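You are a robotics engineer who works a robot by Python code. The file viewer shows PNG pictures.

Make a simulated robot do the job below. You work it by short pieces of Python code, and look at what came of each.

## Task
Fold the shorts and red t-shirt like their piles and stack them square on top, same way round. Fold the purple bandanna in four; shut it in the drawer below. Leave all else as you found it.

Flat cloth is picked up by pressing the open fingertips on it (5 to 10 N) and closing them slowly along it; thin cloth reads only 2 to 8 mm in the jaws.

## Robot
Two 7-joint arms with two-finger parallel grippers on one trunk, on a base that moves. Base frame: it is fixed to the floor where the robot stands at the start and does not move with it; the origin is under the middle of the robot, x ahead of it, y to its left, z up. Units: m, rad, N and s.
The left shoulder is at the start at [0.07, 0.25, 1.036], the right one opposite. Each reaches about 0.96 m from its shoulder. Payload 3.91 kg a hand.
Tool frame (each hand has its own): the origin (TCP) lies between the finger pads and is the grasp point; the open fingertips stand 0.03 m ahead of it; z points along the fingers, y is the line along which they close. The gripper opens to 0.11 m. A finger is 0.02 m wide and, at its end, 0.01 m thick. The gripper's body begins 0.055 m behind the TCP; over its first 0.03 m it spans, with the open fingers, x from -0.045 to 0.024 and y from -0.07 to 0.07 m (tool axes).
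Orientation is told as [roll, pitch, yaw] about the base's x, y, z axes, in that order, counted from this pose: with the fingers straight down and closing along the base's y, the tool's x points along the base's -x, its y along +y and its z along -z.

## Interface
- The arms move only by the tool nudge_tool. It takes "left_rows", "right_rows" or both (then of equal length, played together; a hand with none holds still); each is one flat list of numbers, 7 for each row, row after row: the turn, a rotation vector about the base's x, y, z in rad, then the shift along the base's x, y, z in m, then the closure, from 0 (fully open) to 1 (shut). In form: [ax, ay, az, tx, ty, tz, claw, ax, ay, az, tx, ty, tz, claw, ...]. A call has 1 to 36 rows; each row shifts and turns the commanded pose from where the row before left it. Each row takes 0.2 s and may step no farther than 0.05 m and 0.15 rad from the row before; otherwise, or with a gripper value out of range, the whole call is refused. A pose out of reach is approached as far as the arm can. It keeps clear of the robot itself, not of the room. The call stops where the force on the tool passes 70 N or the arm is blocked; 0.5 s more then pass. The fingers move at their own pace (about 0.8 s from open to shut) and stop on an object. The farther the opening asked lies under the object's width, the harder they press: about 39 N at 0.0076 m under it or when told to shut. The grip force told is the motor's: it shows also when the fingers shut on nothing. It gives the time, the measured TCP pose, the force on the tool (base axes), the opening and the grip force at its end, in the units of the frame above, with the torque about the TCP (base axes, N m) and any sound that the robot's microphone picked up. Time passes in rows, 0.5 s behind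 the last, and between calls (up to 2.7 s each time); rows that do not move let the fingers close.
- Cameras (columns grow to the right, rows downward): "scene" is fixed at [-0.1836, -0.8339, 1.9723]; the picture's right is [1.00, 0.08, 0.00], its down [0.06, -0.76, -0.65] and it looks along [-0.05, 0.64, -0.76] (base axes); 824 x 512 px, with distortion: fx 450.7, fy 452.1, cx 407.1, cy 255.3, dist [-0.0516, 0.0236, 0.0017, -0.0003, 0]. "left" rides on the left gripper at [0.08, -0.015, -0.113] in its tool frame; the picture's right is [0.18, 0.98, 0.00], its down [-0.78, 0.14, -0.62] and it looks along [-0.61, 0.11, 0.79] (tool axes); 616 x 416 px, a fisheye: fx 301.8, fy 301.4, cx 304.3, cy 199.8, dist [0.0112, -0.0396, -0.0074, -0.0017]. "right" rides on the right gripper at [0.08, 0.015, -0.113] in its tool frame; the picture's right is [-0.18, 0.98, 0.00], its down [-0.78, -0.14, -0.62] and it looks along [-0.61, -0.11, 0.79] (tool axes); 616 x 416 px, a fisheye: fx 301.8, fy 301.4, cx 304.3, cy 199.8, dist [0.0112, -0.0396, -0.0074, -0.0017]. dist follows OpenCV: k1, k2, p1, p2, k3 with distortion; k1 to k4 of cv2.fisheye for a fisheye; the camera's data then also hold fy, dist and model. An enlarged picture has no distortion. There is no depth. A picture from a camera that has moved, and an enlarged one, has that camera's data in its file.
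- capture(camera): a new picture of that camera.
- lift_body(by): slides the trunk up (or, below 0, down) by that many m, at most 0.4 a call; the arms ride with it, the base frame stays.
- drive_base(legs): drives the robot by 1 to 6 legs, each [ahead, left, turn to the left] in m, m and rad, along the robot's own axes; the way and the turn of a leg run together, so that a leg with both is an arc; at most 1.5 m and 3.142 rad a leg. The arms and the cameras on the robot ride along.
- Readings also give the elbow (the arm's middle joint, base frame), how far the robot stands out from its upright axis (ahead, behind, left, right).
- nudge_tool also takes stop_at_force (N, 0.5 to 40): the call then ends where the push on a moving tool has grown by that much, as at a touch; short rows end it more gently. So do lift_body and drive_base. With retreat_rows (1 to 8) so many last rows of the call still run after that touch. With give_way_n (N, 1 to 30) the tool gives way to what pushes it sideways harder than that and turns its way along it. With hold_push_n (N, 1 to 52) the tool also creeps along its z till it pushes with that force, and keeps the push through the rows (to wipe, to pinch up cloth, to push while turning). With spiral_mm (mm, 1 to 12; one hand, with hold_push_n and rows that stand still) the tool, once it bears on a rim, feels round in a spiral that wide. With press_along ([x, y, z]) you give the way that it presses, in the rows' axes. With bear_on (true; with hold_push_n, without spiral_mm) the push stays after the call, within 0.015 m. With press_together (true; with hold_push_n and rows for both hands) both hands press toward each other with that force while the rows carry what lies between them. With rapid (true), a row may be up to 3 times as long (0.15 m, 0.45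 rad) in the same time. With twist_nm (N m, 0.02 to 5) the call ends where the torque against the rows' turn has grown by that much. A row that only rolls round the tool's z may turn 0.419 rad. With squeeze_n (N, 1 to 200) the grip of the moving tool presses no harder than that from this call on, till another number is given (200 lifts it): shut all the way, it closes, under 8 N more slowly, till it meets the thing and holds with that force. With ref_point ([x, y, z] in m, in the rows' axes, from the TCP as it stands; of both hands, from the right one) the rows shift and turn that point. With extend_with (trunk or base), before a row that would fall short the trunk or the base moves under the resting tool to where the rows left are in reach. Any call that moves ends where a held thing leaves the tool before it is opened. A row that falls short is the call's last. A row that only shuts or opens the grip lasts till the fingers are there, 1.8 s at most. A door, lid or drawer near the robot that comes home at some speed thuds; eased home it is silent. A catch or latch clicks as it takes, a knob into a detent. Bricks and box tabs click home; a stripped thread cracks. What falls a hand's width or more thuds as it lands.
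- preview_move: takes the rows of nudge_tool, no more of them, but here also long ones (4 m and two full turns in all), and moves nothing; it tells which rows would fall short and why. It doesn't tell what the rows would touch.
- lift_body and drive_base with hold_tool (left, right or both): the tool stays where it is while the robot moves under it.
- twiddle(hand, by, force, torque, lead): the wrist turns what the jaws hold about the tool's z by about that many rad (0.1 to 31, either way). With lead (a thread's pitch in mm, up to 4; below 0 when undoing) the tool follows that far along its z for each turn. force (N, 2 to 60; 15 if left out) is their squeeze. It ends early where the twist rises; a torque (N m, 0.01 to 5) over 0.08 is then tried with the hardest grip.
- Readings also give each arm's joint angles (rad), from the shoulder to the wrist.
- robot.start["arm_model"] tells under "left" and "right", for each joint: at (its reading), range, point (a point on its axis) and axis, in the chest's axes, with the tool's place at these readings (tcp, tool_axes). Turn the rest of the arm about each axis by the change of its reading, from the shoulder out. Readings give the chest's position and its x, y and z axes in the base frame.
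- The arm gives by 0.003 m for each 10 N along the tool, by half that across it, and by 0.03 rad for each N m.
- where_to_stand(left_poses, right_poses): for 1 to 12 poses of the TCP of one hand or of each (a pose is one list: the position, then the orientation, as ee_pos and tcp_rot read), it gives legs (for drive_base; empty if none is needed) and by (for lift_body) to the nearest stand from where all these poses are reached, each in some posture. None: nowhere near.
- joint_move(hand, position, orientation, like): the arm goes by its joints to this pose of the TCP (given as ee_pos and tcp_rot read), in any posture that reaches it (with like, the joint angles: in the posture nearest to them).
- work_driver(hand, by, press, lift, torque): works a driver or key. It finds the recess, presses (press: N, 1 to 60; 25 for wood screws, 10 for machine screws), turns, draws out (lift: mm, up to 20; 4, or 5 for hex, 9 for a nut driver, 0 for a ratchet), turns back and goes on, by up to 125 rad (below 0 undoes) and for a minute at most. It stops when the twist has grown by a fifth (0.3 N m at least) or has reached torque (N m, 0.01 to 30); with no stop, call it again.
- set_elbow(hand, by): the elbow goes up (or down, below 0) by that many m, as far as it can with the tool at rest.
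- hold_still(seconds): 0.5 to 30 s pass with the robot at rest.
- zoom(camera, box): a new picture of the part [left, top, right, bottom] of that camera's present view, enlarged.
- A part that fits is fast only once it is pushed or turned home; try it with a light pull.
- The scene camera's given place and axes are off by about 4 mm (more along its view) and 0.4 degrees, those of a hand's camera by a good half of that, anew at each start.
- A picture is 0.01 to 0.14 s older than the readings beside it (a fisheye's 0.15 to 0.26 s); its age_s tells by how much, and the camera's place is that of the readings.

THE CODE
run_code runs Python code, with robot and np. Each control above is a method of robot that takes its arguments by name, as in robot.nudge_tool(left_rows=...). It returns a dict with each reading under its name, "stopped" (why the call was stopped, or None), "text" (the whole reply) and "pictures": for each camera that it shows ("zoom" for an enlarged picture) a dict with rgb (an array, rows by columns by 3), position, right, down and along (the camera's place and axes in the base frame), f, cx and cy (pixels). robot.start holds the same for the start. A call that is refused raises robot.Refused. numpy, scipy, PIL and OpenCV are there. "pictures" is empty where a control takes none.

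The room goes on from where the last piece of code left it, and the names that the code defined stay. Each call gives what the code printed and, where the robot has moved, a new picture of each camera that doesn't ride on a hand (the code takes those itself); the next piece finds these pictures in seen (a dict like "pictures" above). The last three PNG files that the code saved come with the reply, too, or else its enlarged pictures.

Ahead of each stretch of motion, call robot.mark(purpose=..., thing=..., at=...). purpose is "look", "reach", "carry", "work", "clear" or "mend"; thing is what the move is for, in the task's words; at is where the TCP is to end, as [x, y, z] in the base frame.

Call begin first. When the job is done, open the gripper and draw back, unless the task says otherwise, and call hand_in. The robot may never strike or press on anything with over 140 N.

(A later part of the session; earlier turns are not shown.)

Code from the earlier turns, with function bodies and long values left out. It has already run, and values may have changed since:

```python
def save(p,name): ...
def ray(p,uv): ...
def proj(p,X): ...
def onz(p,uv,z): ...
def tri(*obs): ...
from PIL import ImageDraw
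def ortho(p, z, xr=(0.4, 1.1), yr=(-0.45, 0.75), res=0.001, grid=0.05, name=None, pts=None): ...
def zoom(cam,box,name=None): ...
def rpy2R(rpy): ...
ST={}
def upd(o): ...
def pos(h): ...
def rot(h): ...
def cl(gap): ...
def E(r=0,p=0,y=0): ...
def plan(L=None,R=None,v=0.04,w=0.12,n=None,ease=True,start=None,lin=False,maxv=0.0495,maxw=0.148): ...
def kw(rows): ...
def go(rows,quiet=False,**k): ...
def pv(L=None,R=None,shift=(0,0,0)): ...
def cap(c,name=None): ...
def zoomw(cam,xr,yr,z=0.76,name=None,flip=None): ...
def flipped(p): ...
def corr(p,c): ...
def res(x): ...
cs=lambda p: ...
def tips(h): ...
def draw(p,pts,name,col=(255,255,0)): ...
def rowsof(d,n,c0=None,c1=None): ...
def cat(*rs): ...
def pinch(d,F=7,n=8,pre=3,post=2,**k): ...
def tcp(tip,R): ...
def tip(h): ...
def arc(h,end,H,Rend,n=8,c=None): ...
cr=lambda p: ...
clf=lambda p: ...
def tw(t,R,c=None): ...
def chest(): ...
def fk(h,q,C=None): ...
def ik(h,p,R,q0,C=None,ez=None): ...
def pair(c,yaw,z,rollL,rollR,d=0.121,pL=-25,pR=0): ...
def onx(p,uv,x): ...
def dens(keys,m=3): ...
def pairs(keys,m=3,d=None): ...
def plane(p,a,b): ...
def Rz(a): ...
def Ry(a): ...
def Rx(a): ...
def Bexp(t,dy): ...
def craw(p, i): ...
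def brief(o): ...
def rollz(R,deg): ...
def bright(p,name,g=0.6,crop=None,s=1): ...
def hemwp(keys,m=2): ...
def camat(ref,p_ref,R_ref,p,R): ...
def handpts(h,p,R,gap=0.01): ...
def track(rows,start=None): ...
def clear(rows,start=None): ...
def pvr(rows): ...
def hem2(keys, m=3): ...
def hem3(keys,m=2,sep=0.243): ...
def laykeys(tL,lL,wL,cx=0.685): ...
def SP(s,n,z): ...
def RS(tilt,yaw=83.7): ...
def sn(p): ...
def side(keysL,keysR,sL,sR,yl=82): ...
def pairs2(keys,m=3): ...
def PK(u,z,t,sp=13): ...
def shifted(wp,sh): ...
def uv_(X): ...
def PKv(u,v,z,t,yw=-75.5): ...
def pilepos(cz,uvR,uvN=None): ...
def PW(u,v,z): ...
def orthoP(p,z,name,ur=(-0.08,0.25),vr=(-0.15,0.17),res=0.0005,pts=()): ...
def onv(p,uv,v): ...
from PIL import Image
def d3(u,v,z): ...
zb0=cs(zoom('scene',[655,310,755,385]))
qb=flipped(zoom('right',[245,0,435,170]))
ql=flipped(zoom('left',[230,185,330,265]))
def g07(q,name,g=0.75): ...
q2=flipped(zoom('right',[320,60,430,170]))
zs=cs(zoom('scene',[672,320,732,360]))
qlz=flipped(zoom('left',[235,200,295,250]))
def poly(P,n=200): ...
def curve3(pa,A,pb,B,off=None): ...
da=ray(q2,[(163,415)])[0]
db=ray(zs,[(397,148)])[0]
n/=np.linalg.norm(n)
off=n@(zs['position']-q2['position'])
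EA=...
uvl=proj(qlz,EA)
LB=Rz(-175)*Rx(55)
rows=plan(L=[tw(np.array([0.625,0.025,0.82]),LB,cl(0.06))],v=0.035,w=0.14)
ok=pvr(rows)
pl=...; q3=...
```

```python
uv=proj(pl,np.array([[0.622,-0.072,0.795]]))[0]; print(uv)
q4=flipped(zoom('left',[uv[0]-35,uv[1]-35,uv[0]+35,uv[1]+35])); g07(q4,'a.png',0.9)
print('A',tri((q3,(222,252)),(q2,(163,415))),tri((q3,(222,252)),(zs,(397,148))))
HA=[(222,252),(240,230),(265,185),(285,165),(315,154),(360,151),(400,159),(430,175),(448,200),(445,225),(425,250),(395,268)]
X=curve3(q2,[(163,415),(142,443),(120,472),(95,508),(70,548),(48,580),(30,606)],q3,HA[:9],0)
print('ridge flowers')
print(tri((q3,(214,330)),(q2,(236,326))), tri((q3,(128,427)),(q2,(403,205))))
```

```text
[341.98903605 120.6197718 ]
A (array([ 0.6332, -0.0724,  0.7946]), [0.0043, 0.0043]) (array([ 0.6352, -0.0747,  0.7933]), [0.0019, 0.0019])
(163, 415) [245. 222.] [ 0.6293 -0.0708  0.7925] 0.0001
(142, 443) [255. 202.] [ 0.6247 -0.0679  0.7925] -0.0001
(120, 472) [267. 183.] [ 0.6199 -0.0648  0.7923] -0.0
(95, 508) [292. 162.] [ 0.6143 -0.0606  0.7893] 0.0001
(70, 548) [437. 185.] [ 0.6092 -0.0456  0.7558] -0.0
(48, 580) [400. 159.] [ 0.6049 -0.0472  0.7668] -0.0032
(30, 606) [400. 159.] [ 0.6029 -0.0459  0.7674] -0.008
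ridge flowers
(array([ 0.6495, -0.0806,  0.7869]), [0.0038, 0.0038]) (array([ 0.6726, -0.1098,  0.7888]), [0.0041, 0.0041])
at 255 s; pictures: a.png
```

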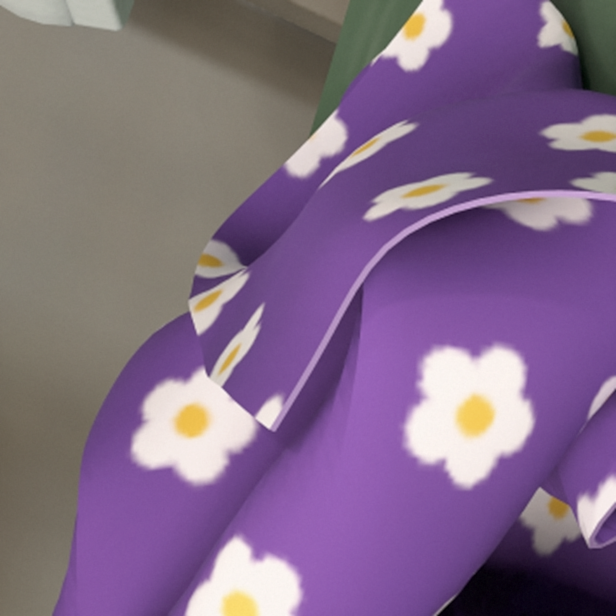

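```python
q5=flipped(zoom('left',[280,5,360,85])); g07(q5,'a.png',0.9)
q6=flipped(zoom('right',[385,115,425,155])); g07(q6,'b.png',0.7)
q7=flipped(zoom('left',[275,55,335,115])); g07(q7,'c.png',0.8)
```

```text
at 255 s; pictures: a.png, b.png, c.png
```

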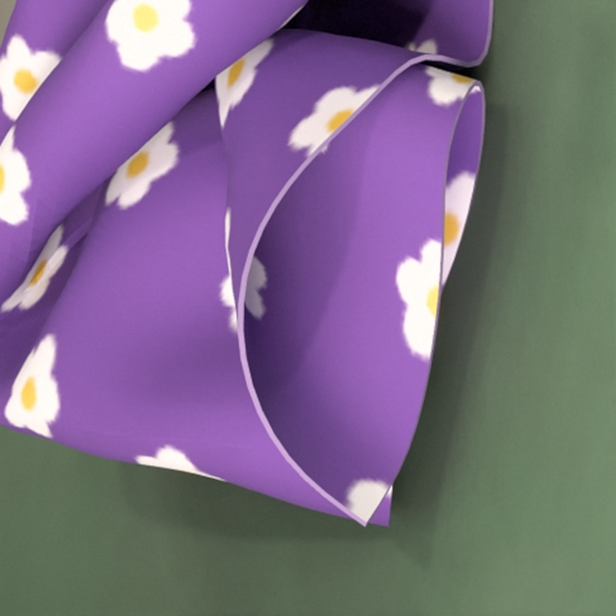

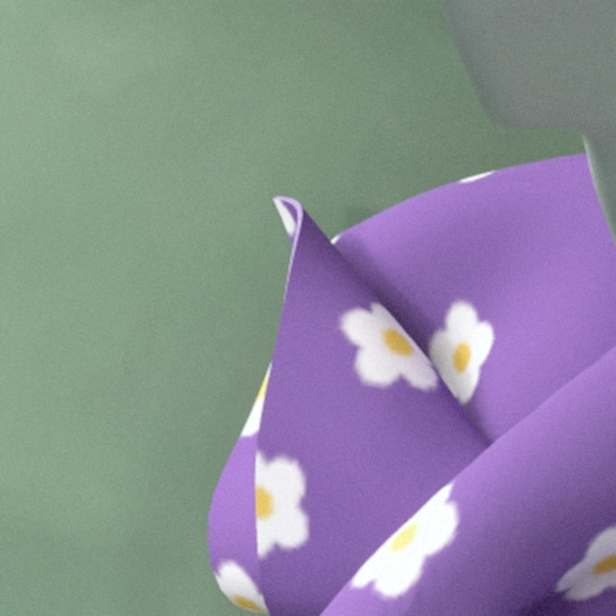

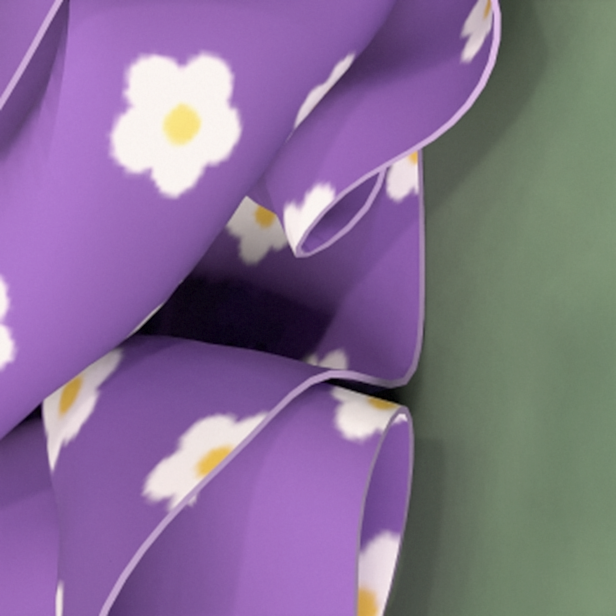

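```python
print('C1',tri((q5,(366,524)),(q6,(275,200))),tri((q5,(366,524)),(zs,(577,160))),tri((q6,(275,200)),(zs,(577,160))),tri((q5,(366,524)),(ql,(78,383))))
print('upper hem (left now / left before)')
U=curve3(q5,[(366,524),(320,490),(280,440),(250,385),(239,330),(248,255),(285,190),(350,120),(420,62)],ql,[(78,383),(92,355),(110,330),(140,308),(180,301),(220,308),(265,330),(310,360),(348,385)],0)
print('with right')
U2=curve3(q6,[(275,200),(302,207),(292,260),(278,330),(262,400),(256,480),(258,560)],q5,[(366,524),(320,490),(280,440),(250,385),(239,330),(248,255),(285,190),(350,120),(420,62)],0.004)
print('flowers',tri((q6,(396,343)),(zs,(527,200))),tri((q6,(462,357)),(q5,(135,165))),tri((q6,(262,502)),(q5,(340,120))),tri((q6,(262,502)),(zs,(423,157))))
```

```text
C1 (array([ 0.7   , -0.0471,  0.7549]), [0.0034, 0.0034]) (array([ 0.7032, -0.0495,  0.7543]), [0.0002, 0.0002]) (array([ 0.6959, -0.0519,  0.7619]), [0.003, 0.003]) (array([ 0.704 , -0.0577,  0.7492]), [0.0003, 0.0003])
upper hem (left now / left before)
(366, 524) [ 96. 349.] [ 0.7045 -0.0752  0.7376] -0.0
(320, 490) [ 94. 352.] [ 0.7017 -0.0629  0.7535] 0.0
(280, 440) [115. 327.] [ 0.6978 -0.0659  0.7592] 0.0
(250, 385) [139. 309.] [ 0.6929 -0.0668  0.7649] -0.0
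(239, 330) [165. 304.] [ 0.6874 -0.0658  0.769 ] -0.0
(248, 255) [207. 306.] [ 0.6789 -0.0655  0.7705] -0.0001
(285, 190) [250. 323.] [ 0.6703 -0.0649  0.7678] -0.0002
(350, 120) [301. 354.] [ 0.6596 -0.064   0.761 ] 0.0002
(420, 62) [348. 385.] [ 0.6493 -0.0648  0.7515] 0.0008
with right
(275, 200) [241. 309.] [ 0.6876 -0.0542  0.7764] 0.004
(302, 207) [242. 306.] [ 0.6871 -0.0572  0.7748] 0.0041
(292, 260) [254. 245.] [ 0.6802 -0.0573  0.7752] 0.0039
(278, 330) [294. 181.] [ 0.6719 -0.0561  0.7724] 0.0039
(262, 400) [343. 128.] [ 0.6642 -0.0541  0.7681] 0.0039
(256, 480) [404.  75.] [ 0.6556 -0.0528  0.7613] 0.004
(258, 560) [420.  62.] [ 0.6497 -0.0542  0.7576] -0.0026
flowers (array([ 0.6732, -0.0724,  0.7723]), [0.0012, 0.0012]) (array([ 0.67  , -0.0825,  0.7819]), [0.0016, 0.0016]) (array([ 0.6575, -0.0566,  0.766 ]), [0.0036, 0.0036]) (array([ 0.6544, -0.059 ,  0.7693]), [0.0022, 0.0022])
at 255 s; pictures: none, as the robot has not moved
```

```python
LC=Rz(-145)*Ry(-20); RB=Rx(45)*Rz(90)
G1=np.array([0.692,-0.053,0.749]); fd=LC.apply([0,0,-1.]); print(fd,LC.apply([0,1,0]))
rows=plan(L=[tw(np.array([0.66,0.0,0.835]),Rz(-160)*Ry(-10)*Rx(25),None),tw(G1-0.05*fd,LC,cl(0.03))],
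          R=[tw(np.array([0.645,-0.20,0.92]),Rx(22)*Rz(50),None),tw(np.array([0.64,-0.215,0.92]),RB,cl(0.06))],v=0.03,w=0.13)
ok=pvr(rows)
if ok:
    robot.mark(purpose='reach',thing='purple bandanna',at=list(tcp(G1,LC)))
    o=go(rows)
    q3=zoomw('left',(0.65,0.73),(-0.10,-0.01),0.77); g07(q3,'a.png',0.8)
    q4=zoomw('right',(0.60,0.74),(-0.12,0.0),0.78); g07(q4,'b.png',0.7)
```

```text
[-0.2801665  -0.19617469 -0.93969262] [ 5.73576436e-01 -8.19152044e-01  1.38777878e-17]
15 rows: every row is in reach
left panel min 0.043 at row 15 (last 0.043); body over table 0.071
right panel min 0.129 at row 1 (last 0.278); body over table 0.245
t 258.7 stop=None
 L p=[0.7136, -0.0392, 0.824] rpy=[-0.2, -20.1, -145.2] F=[0.2, -0.6, -0.5] gap=0.0385 gf=0.1 elb=[0.58, 0.3, 1.12] q=[1.82, 0.15, -2.03, 1.34, 2.3, -1.22, -1.59]
 R p=[0.6399, -0.2374, 0.9415] rpy=[0.1, -44.9, 89.9] F=[0.3, 1.2, -1.2] gap=0.0594 gf=0.0 elb=[0.36, -0.6, 0.99] q=[1.3, 1.15, -1.11, 1.94, 2.11, -1.26, -0.84]
 left joints allow a turn about the tool's z of: [1.571, -4.887] | right joints allow a turn about the tool's z of: [4.014, -2.269] | stops so far: 2, the hardest at 82 N
at 259 s; pictures: scene, a.png, b.png
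```

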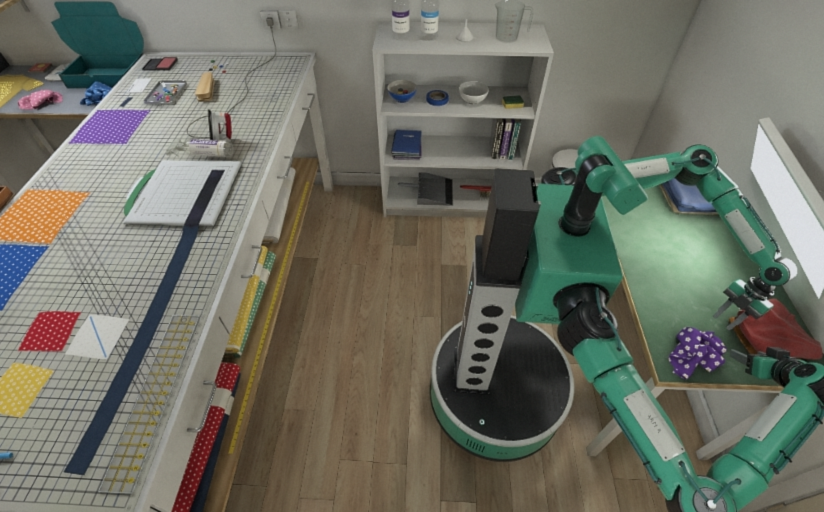

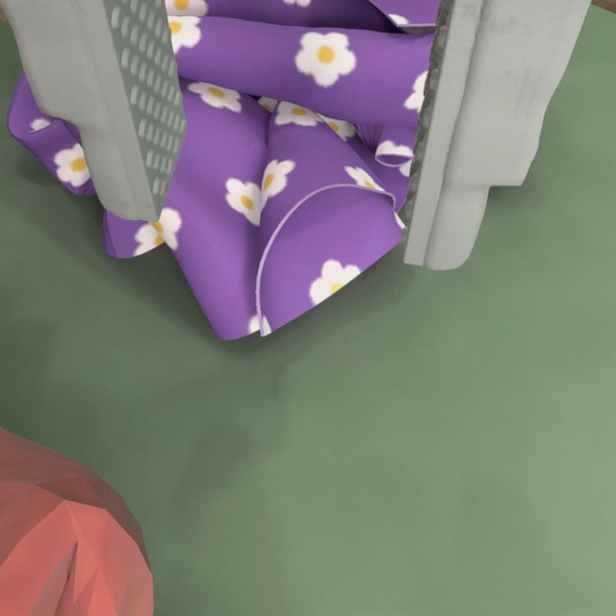

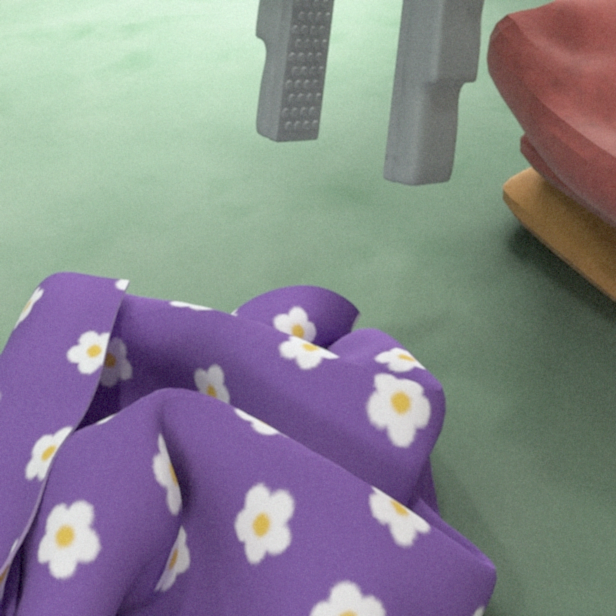

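```python
print(tri((q3,(263,335)),(q5,(366,524))),tri((q3,(263,335)),(q4,(360,313))),tri((q3,(263,335)),(zs,(577,160))))
print('flower',tri((q3,(275,178)),(q4,(297,328))),tri((q3,(275,178)),(zs,(527,200))),'lobe end',tri((q3,(225,340)),(q5,(389,526))))
def fing(t,R,gap):
    M=R.as_matrix(); out=[]
    for sy in(1,-1):
        out.append(np.array([t+M@np.array([sx*0.01,sy*(gap/2+k),0]) for sx,k in((1,0),(-1,0),(-1,0.01),(1,0.01),(1,0))]))
    return out
def overlay(q,polys,name,g=0.8):
    im=np.asarray(q['rgb']).astype(np.float32)/255; I=Image.fromarray((255*im**g).astype(np.uint8)); d=ImageDraw.Draw(I)
    for P in polys: d.line([tuple(u) for u in proj(q,P)],fill=(0,255,255),width=2)
    I.save(name)
overlay(q3,fing(G1,LC,0.03),'a.png'); overlay(q6,fing(G1,LC,0.03),'b.png')
z=zoom('scene',[720,285,824,375],'z.png')
```

```text
(array([ 0.7033, -0.0532,  0.7524]), [0.0005, 0.0005]) (array([ 0.701 , -0.0531,  0.7527]), [0.0019, 0.0019]) (array([ 0.7035, -0.051 ,  0.7549]), [0.0015, 0.0015])
flower (array([ 0.677 , -0.076 ,  0.7675]), [0.0012, 0.0012]) (array([ 0.678 , -0.073 ,  0.7689]), [0.0025, 0.0025]) lobe end (array([ 0.7034, -0.0646,  0.7414]), [0.0004, 0.0004])
at 259 s; pictures: a.png, b.png, z.png
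```

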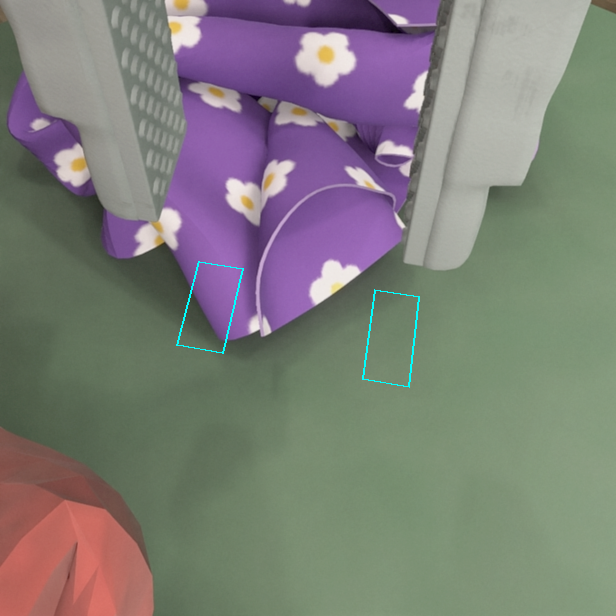

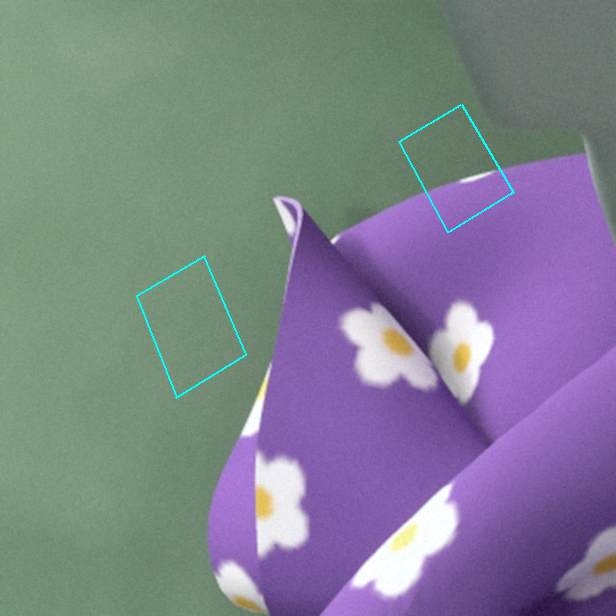

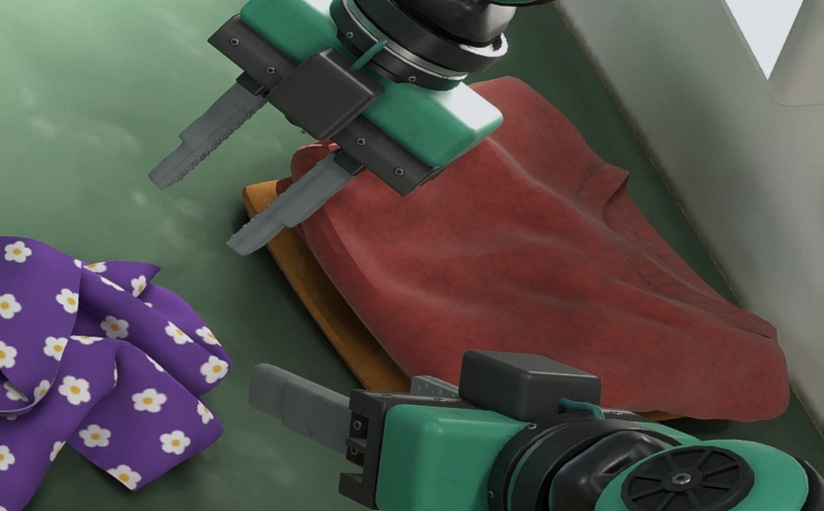

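```python
cdir=LC.apply([0,1,0]); adir=np.array([0.819,0.574,0])
G1=np.array([0.702,-0.053,0.753])-0.007*cdir-0.016*adir; print(G1)
rows=plan(L=[tw(G1-0.03*fd,LC,cl(0.028)),tw(G1,LC,cl(0.028))],v=0.012)
clear(rows)
o=go(rows)
q3=zoomw('left',(0.66,0.72),(-0.09,-0.02),0.765); g07(q3,'a.png',0.8)
q4=zoomw('right',(0.63,0.73),(-0.10,-0.01),0.775); g07(q4,'b.png',0.7)
z=zoom('scene',[685,320,745,360],'z.png')
```

```text
[ 0.68488096 -0.05644994  0.753     ]
left panel min 0.047 at row 1 (last 0.078); body over table 0.081
t 260.9 stop=None
 L p=[0.6937, -0.0494, 0.7817] rpy=[0.0, -20.1, -144.9] F=[0.2, -0.6, -0.4] gap=0.0286 gf=0.0 elb=[0.58, 0.29, 1.1] q=[1.78, 0.14, -2.07, 1.39, 2.26, -1.12, -1.55]
 R p=[0.64, -0.2374, 0.9414] rpy=[0.2, -44.9, 89.7] F=[0.3, 1.2, -1.5] gap=0.0594 gf=0.1 elb=[0.36, -0.6, 0.99] q=[1.3, 1.15, -1.11, 1.94, 2.11, -1.26, -0.84]
 left joints allow a turn about the tool's z of: [1.571, -4.887] | stops so far: 2, the hardest at 82 N
at 261 s; pictures: scene, a.png, b.png, z.png
```

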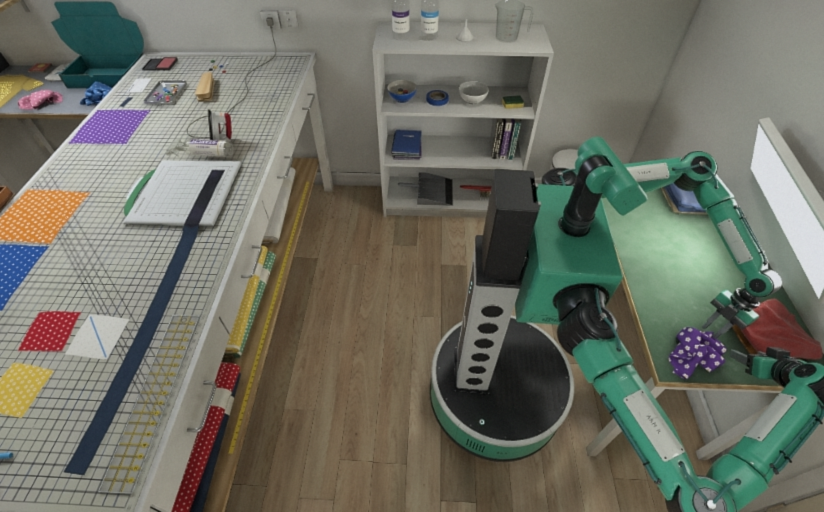

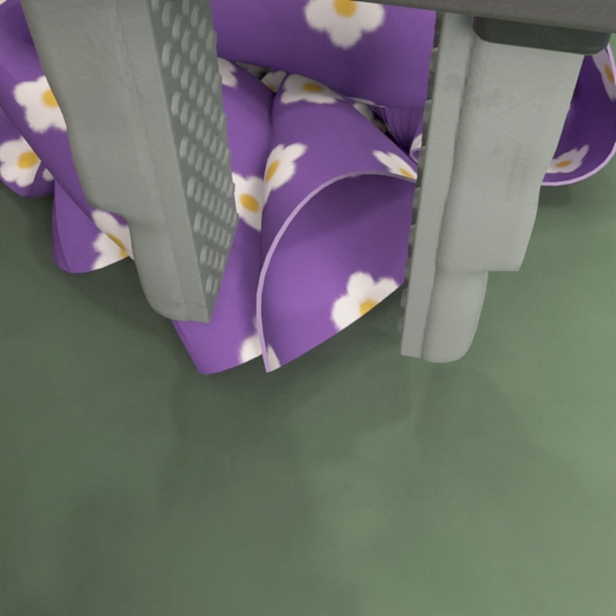

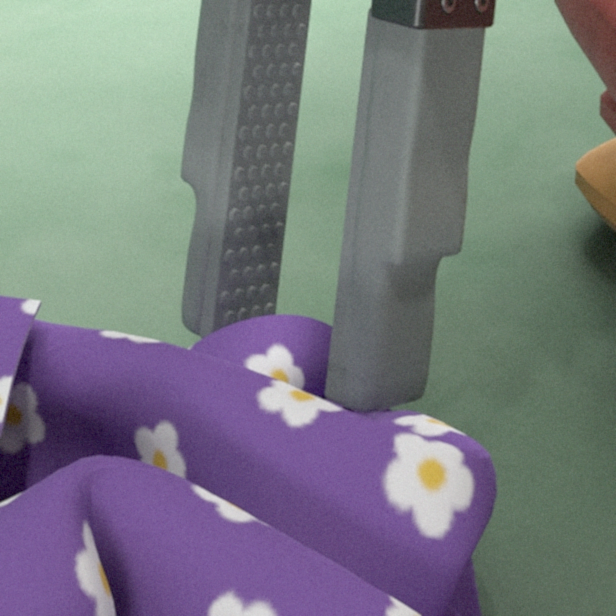

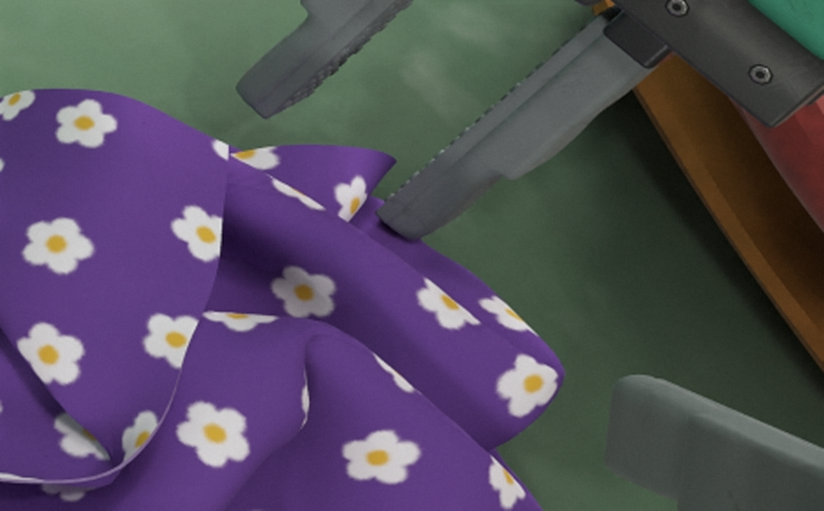

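```python
F=fing(tip('left'),rot('left'),ST['left_finger_gap'])
overlay(q3,F,'a.png'); overlay(q4,F,'b.png'); overlay(cs(z),F,'z.png')
print(tri((q3,(268,372)),(cs(z),(396,159))))
print(tri((q3,(402,354)),(cs(z),(268,117))),F[1][:2],F[0][:2])
```

```text
(array([ 0.7023, -0.0488,  0.7521]), [0.0007, 0.0007])
(array([ 0.6792, -0.0384,  0.7483]), [0.003, 0.003]) [[ 0.66935546 -0.04903073  0.75696749]
 [ 0.68472099 -0.03823207  0.75009075]] [[ 0.68580019 -0.07243011  0.75696749]
 [ 0.70116572 -0.06163145  0.75009075]]
at 261 s; pictures: a.png, b.png, z.png
```

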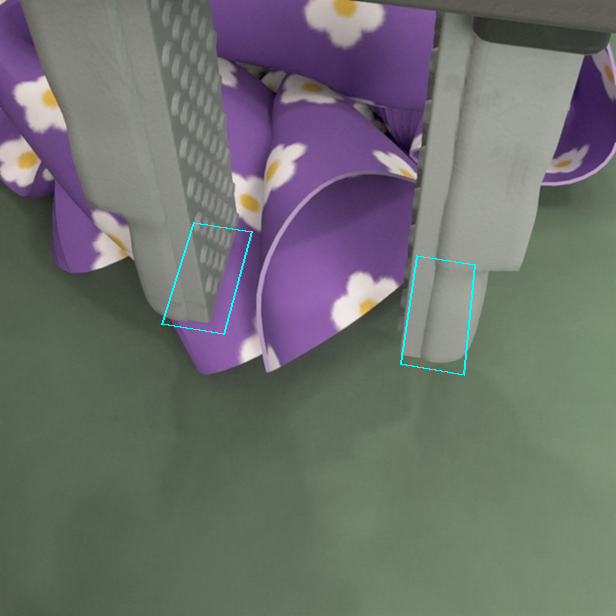

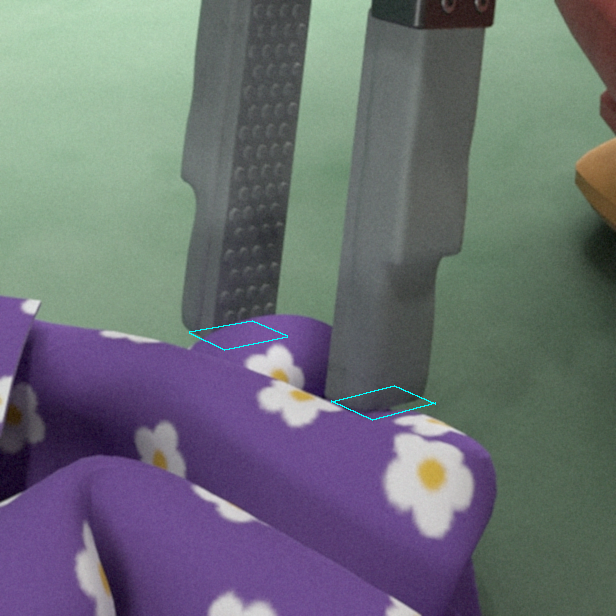

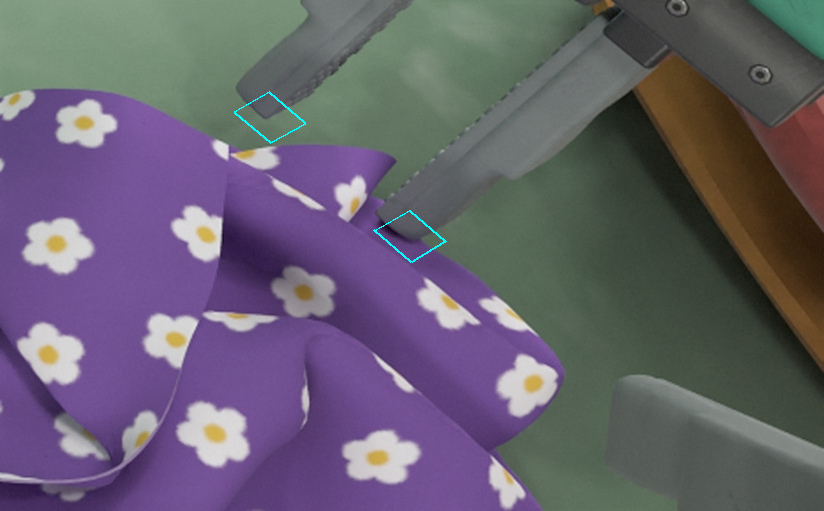

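```python
r=cat(rowsof({'left':0.003*fd},1),rowsof({'left':0.007*cdir},4,None,1.0),rowsof({'left':[0,0,0]},3,1.0,1.0))
o=go(r,squeeze_n=30)
robot.mark(purpose='carry',thing='purple bandanna',at=[0.64,0.22,1.24])
t0=tip('left')
rows=plan(L=[tw(t0+[0.003,0.02,0.05],LC,1.0)],v=0.02)
o=go(rows)
q3=zoomw('left',(0.64,0.73),(-0.10,0.0),0.785); g07(q3,'a.png',0.8)
q4=zoomw('right',(0.60,0.74),(-0.10,0.02),0.80); g07(q4,'b.png',0.7)
z=zoom('scene',[675,305,755,365],'z.png')
```

```text
t 262.6 stop=None
 L p=[0.6968, -0.055, 0.7797] rpy=[0.3, -20.2, -145.0] F=[0.2, -0.7, -0.6] gap=0.0015 gf=38.9 elb=[0.58, 0.29, 1.1] q=[1.77, 0.13, -2.06, 1.36, 2.26, -1.13, -1.56]
 R p=[0.64, -0.2374, 0.9414] rpy=[0.2, -44.9, 89.7] F=[0.3, 1.1, -1.5] gap=0.0594 gf=0.0 elb=[0.36, -0.6, 0.99] q=[1.3, 1.15, -1.11, 1.94, 2.11, -1.26, -0.84]
 left_mean force: [0.24, -0.58, -0.58] | right_mean force: [0.22, 1.22, -1.51] | left joints allow a turn about the tool's z of: [1.571, -4.887] | stops so far: 2, the hardest at 82 N
t 264.0 stop=None
 L p=[0.7003, -0.0358, 0.829] rpy=[-0.3, -19.9, -144.9] F=[0.4, -0.6, -0.6] gap=0.0015 gf=38.7 elb=[0.58, 0.31, 1.13] q=[1.84, 0.18, -2.03, 1.4, 2.29, -1.2, -1.55]
 R p=[0.6401, -0.2374, 0.9413] rpy=[0.2, -44.9, 89.7] F=[0.0, 1.1, -1.5] gap=0.0594 gf=0.1 elb=[0.36, -0.6, 0.99] q=[1.3, 1.15, -1.11, 1.94, 2.11, -1.26, -0.84]
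 left joints allow a turn about the tool's z of: [1.571, -4.887] | stops so far: 2, the hardest at 82 N
at 264 s; pictures: scene, a.png, b.png, z.png
```

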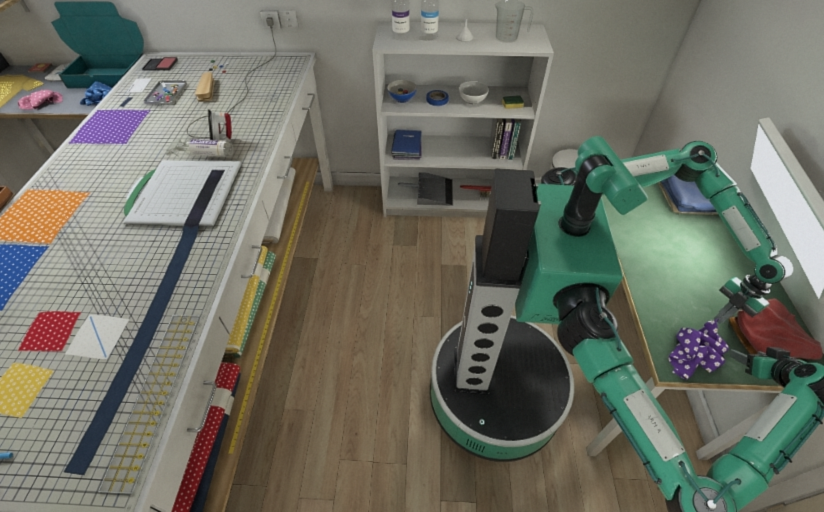

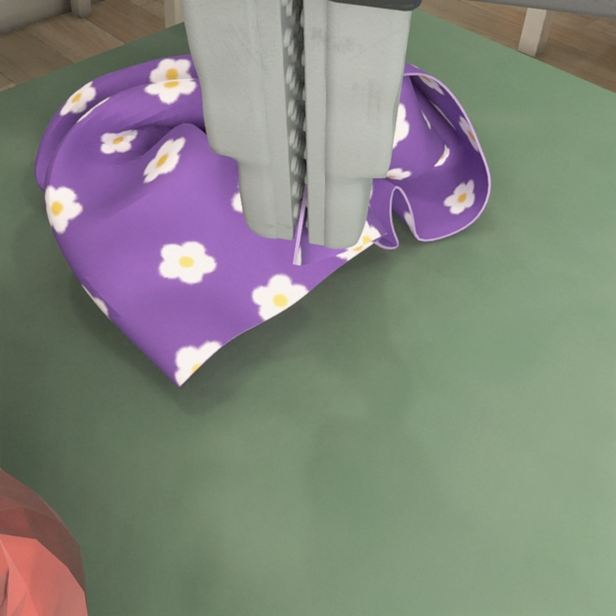

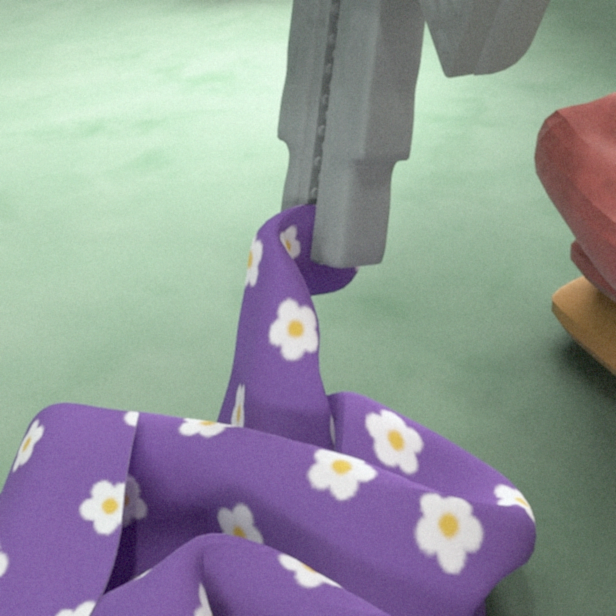

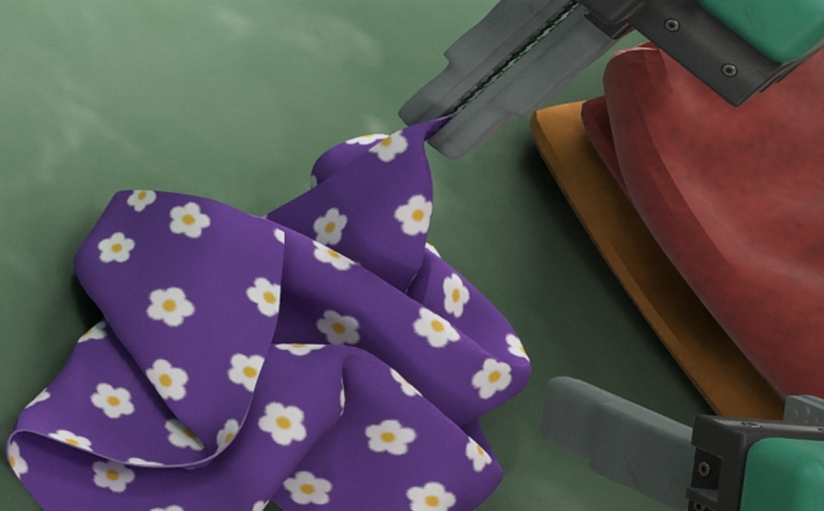

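```python
RH=Rx(85)*Rz(90)
for LH in [Rz(-90),Ry(-25)*Rz(-90)]:
    rows=plan(L=[tw(np.array([0.675,0.03,0.90]),Rz(-130)*Ry(-10),1.0),tw(np.array([0.64,0.13,1.06]),Ry(-10)*Rz(-105),1.0),tw(np.array([0.62,0.22,1.20]),LH,1.0)],
          R=[tw(np.array([0.64,-0.215,0.925]),Rx(50)*Rz(90),None),tw(np.array([0.63,-0.15,0.94]),Rx(68)*Rz(90),None),tw(np.array([0.62,-0.02,0.95]),RH,cl(0.07))],v=0.032,w=0.12)
    ok=pvr(rows)
    if ok: break
```

```text
17 rows: every row is in reach
left panel min 0.055 at row 1 (last 0.248); body over table 0.139
right panel min 0.209 at row 17 (last 0.209); body over table 0.108
at 264 s; pictures: scene
```

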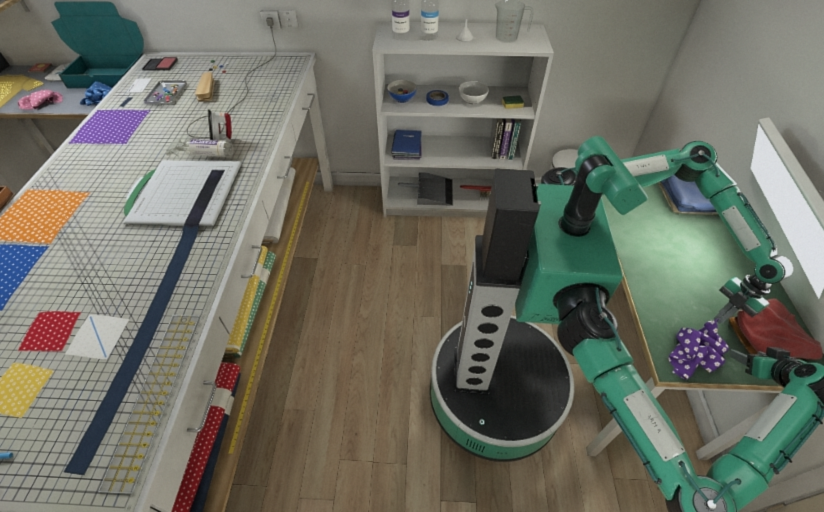

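```python
o=go(rows)
pr=cap('right','r.png')
z=zoom('scene',[620,170,824,330],'z.png')
```

```text
t 267.9 stop=None
 L p=[0.6207, 0.2212, 1.2312] rpy=[0.1, 0.0, -90.0] F=[0.2, -0.4, -0.9] gap=0.0015 gf=39.3 elb=[0.36, 0.47, 1.33] q=[2.65, 0.61, -2.09, 1.55, 2.4, -1.79, -0.76]
 R p=[0.6205, -0.0494, 0.953] rpy=[3.2, -85.2, 87.0] F=[0.7, 1.7, -2.3] gap=0.0695 gf=0.1 elb=[0.42, -0.54, 0.9] q=[1.02, 0.88, -1.07, 2.05, 2.4, -0.6, -1.07]
 left joints allow a turn about the tool's z of: [2.443, -4.014] | right joints allow a turn about the tool's z of: [4.363, -2.269] | stops so far: 2, the hardest at 82 N
at 268 s; pictures: scene, r.png, z.png
```

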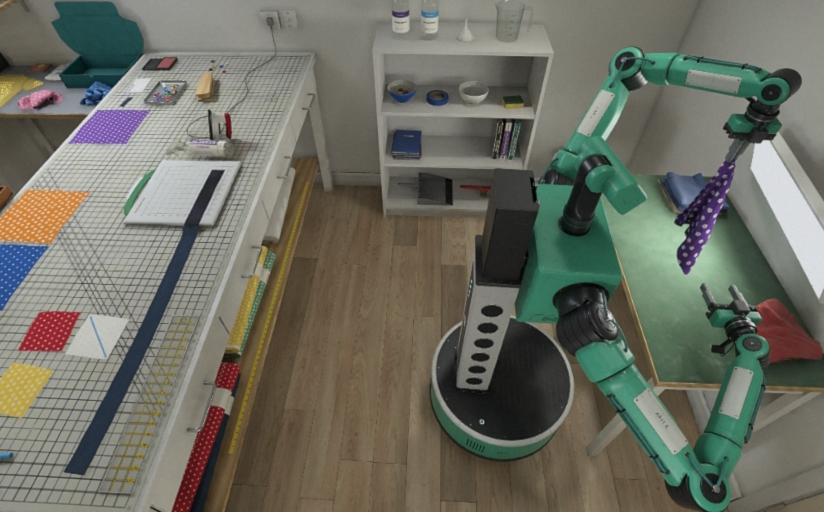

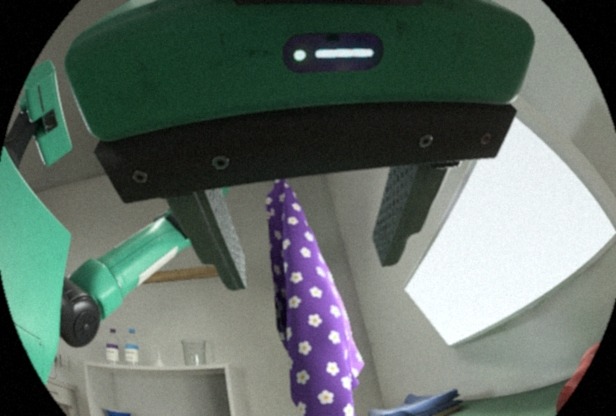

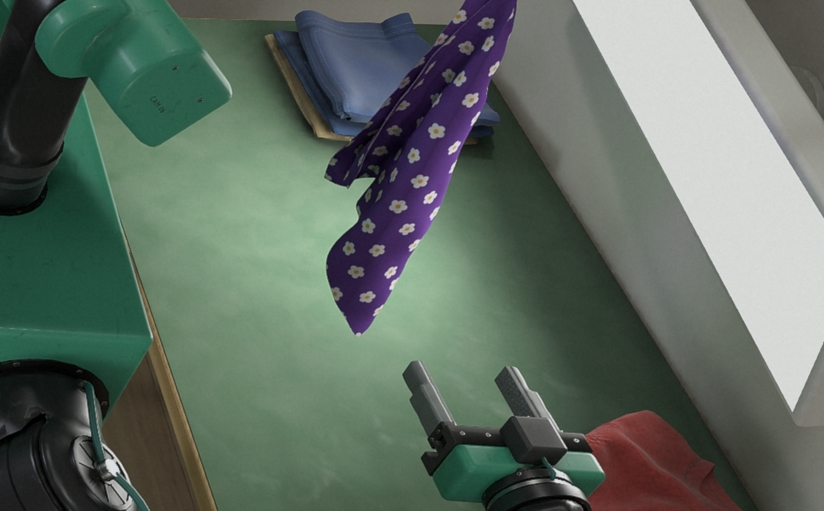

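```python
zs=cs(zoom('scene',[650,150,760,285])); g07(zs,'z.png',0.75)
q4=flipped(zoom('right',[210,0,400,240])); g07(q4,'b.png',0.7)
pl=cap('left'); 
q3=flipped(zoom('left',[200,0,420,200])); g07(q3,'a.png',0.75)
```

```text
at 270 s; pictures: z.png, b.png, a.png
```

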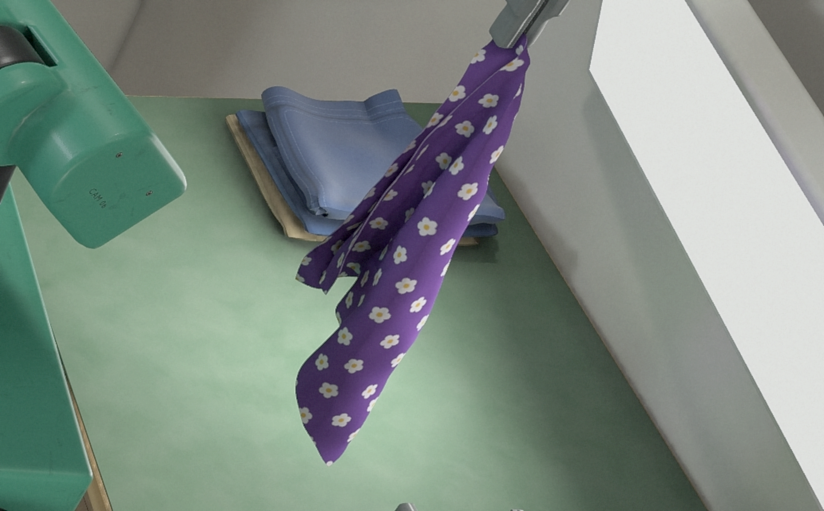

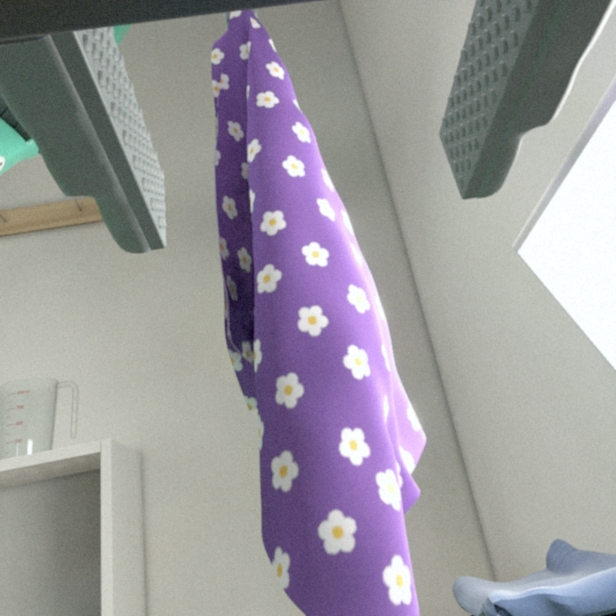

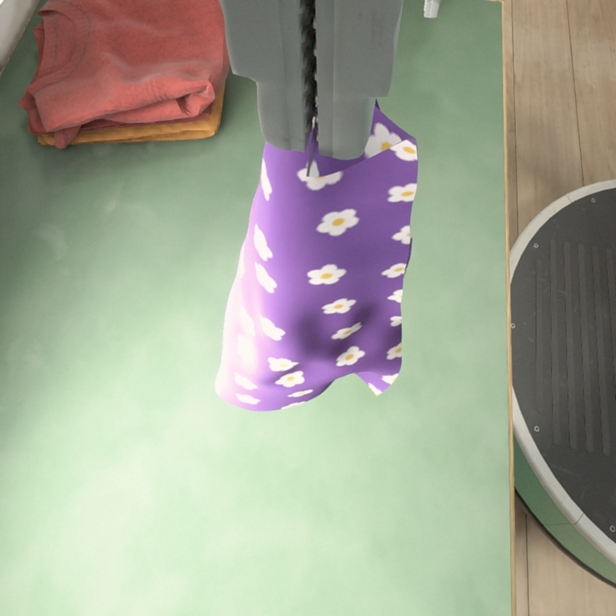

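```python
zs2=cs(zoom('scene',[660,195,715,240])); g07(zs2,'z.png',0.7)
q5=flipped(zoom('right',[305,60,365,140])); g07(q5,'b.png',0.6)
q6=flipped(zoom('left',[250,55,320,125])); g07(q6,'a.png',0.9)
```

```text
at 270 s; pictures: z.png, b.png, a.png
```

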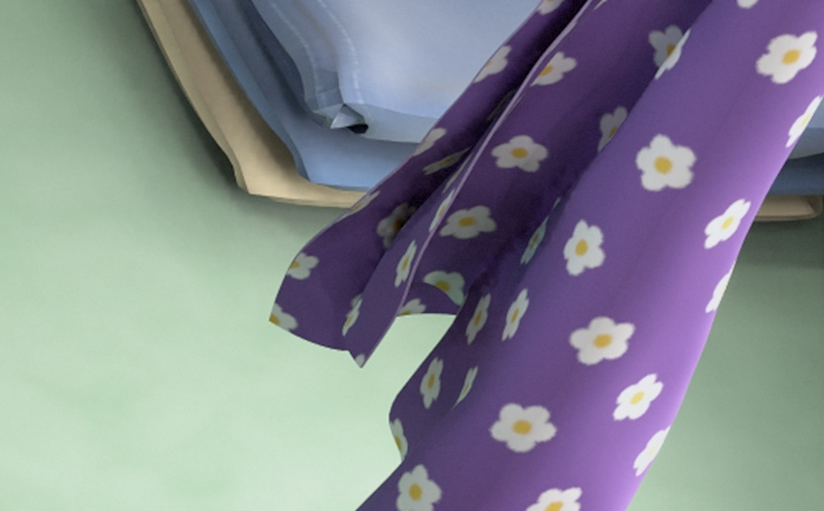

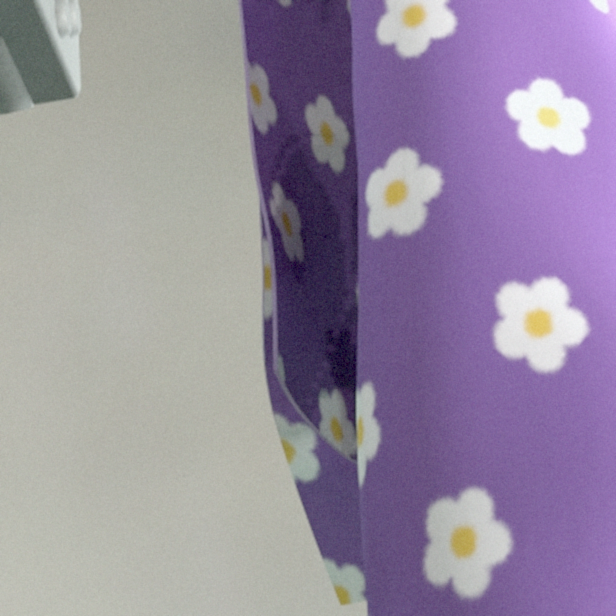

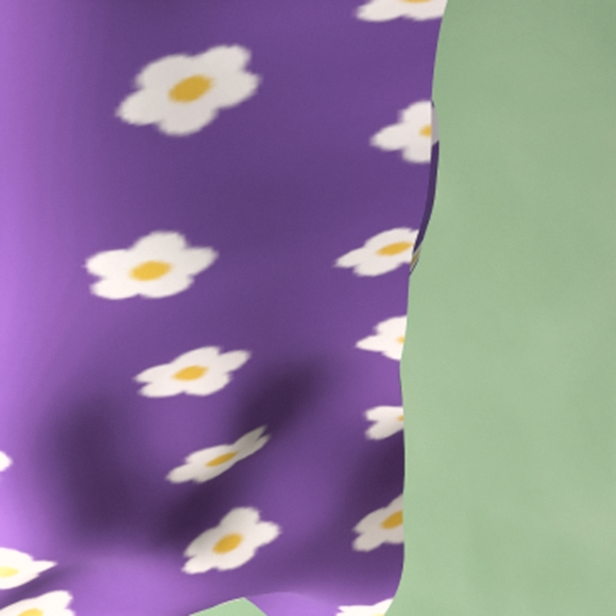

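```python
print('A',tri((zs2,(361,367)),(q5,(280,387))))
print('D',tri((zs2,(269,320)),(q5,(340,605))),tri((zs2,(269,320)),(q3,(381,395))))
print('hem A'); HA=curve3(zs2,[(361,367),(385,330),(405,290),(430,235),(470,165),(520,92),(560,35)],q5,[(280,387),(275,340),(276,290),(273,240),(262,195),(250,140),(245,60),(240,0)],None)
for nm,a,b in [('f1',(467,222),(286,222)),('f2',(519,154),(256,93)),('f2b',(519,154),(326,133)),('f3',(447,287),(336,428)),('f4',(467,222),(326,133)),('f5',(404,266),(267,277)),('f6',(301,266),(289,450)),('f7',(584,247),(394,192)),('f8',(666,163),(413,15)),('f9',(602,341),(538,322)),('f10',(602,341),(462,541))]:
    print(nm,tri((zs2,a),(q5,b)))
print('bottom',ray(zs,[(328,465)]))
for a,b in [((379,315),(289,390)),((379,315),(284,470)),((405,286),(312,320)),((405,286),(289,390)),((427,227),(268,278)),((427,227),(273,222)),((390,342),(354,446)),((354,366),(338,532)),((344,336),(284,470))]:
    print(a,b,tri((zs,a),(q4,b)))
```

```text
A (array([0.583 , 0.192 , 0.9642]), [0.0023, 0.0023])
D (array([0.5859, 0.2393, 0.9349]), [0.0019, 0.0019]) (array([0.5866, 0.2341, 0.9398]), [0.0023, 0.0023])
hem A
(361, 367) [275. 338.] [0.5815 0.1874 0.9699] -0.0001
(385, 330) [274. 264.] [0.5827 0.1891 0.9827] 0.0001
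(405, 290) [260. 187.] [0.5817 0.1902 0.997 ] -0.0001
(430, 235) [247.  98.] [0.581  0.1932 1.0148] -0.0001
(470, 165) [240.   0.] [0.5819 0.1976 1.0363] -0.0015
(520, 92) [240.   0.] [0.5867 0.2127 1.0468] -0.0156
(560, 35) [240.   0.] [0.5905 0.2242 1.055 ] -0.0268
f1 (array([0.592 , 0.2095, 1.0011]), [0.0092, 0.0092])
f2 (array([0.5907, 0.2082, 1.0274]), [0.011, 0.011])
f2b (array([0.6007, 0.2185, 1.0192]), [0.0086, 0.0086])
f3 (array([0.5996, 0.2161, 0.9675]), [0.0137, 0.0137])
f4 (array([0.595 , 0.2039, 1.0099]), [0.0012, 0.0012])
f5 (array([0.5844, 0.206 , 0.9885]), [0.0054, 0.0054])
f6 (array([0.5805, 0.2335, 0.962 ]), [0.0023, 0.0023])
f7 (array([0.6154, 0.2002, 1.002 ]), [0.0124, 0.0124])
f8 (array([0.6227, 0.2008, 1.0345]), [0.0107, 0.0107])
f9 (array([0.6353, 0.196 , 0.9722]), [0.0104, 0.0104])
f10 (array([0.6299, 0.2065, 0.952 ]), [0.0275, 0.0275])
bottom [[ 0.47972945  0.56356368 -0.67249954]]
(379, 315) (289, 390) (array([0.6208, 0.1879, 0.9414]), [0.0151, 0.0151])
(379, 315) (284, 470) (array([0.6227, 0.2023, 0.917 ]), [0.0288, 0.0288])
(405, 286) (312, 320) (array([0.6352, 0.1963, 0.9718]), [0.01, 0.01])
(405, 286) (289, 390) (array([0.6303, 0.2074, 0.9513]), [0.0269, 0.0269])
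(427, 227) (268, 278) (array([0.6251, 0.2176, 1.0132]), [0.0226, 0.0226])
(427, 227) (273, 222) (array([0.6231, 0.201 , 1.0339]), [0.0104, 0.0104])
(390, 342) (354, 446) (array([0.6467, 0.1889, 0.91  ]), [0.0135, 0.0135])
(354, 366) (338, 532) (array([0.6316, 0.187 , 0.8783]), [0.0137, 0.0137])
(344, 336) (284, 470) (array([0.6115, 0.1937, 0.9073]), [0.0142, 0.0142])
at 270 s; pictures: none, as the robot has not moved
```

```python
RG=Rz(-15)*Rx(90)*Rz(90); fr=RG.apply([0,0,-1.]); print(fr,RG.apply([0,1,0]))
A0=np.array([0.583,0.190,0.977])
rows=plan(R=[tw(A0-0.035*fr,RG,cl(0.03))],v=0.03)
ok=pvr(rows)
if ok:
    robot.mark(purpose='reach',thing='purple bandanna',at=list(tcp(A0+0.022*fr,RG)))
    o=go(rows)
    q7=flipped(zoom('right',[240,90,380,240])); g07(q7,'b.png',0.6)
    zs3=cs(zoom('scene',[660,195,725,260])); g07(zs3,'z.png',0.7)
```

```text
[ 2.58819045e-01  9.65925826e-01 -1.66533454e-16] [-9.65925826e-01  2.58819045e-01  1.66533454e-16]
8 rows: every row is in reach
right panel min 0.208 at row 1 (last 0.260); body over table 0.109
t 272.2 stop=None
 L p=[0.6203, 0.2216, 1.23] rpy=[0.1, 0.0, -90.1] F=[0.1, -0.7, -0.9] gap=0.0015 gf=39.6 elb=[0.36, 0.47, 1.33] q=[2.65, 0.61, -2.09, 1.56, 2.4, -1.79, -0.76]
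 R p=[0.5664, 0.128, 0.9763] rpy=[-52.4, -89.5, 127.5] F=[0.4, 1.7, -2.3] gap=0.0370 gf=0.1 elb=[0.55, -0.4, 1.11] q=[1.8, 0.44, -1.97, 2.22, 2.46, 0.54, -0.82]
 right joints allow a turn about the tool's z of: [4.363, -2.793] | stops so far: 2, the hardest at 82 N
at 272 s; pictures: scene, b.png, z.png
```

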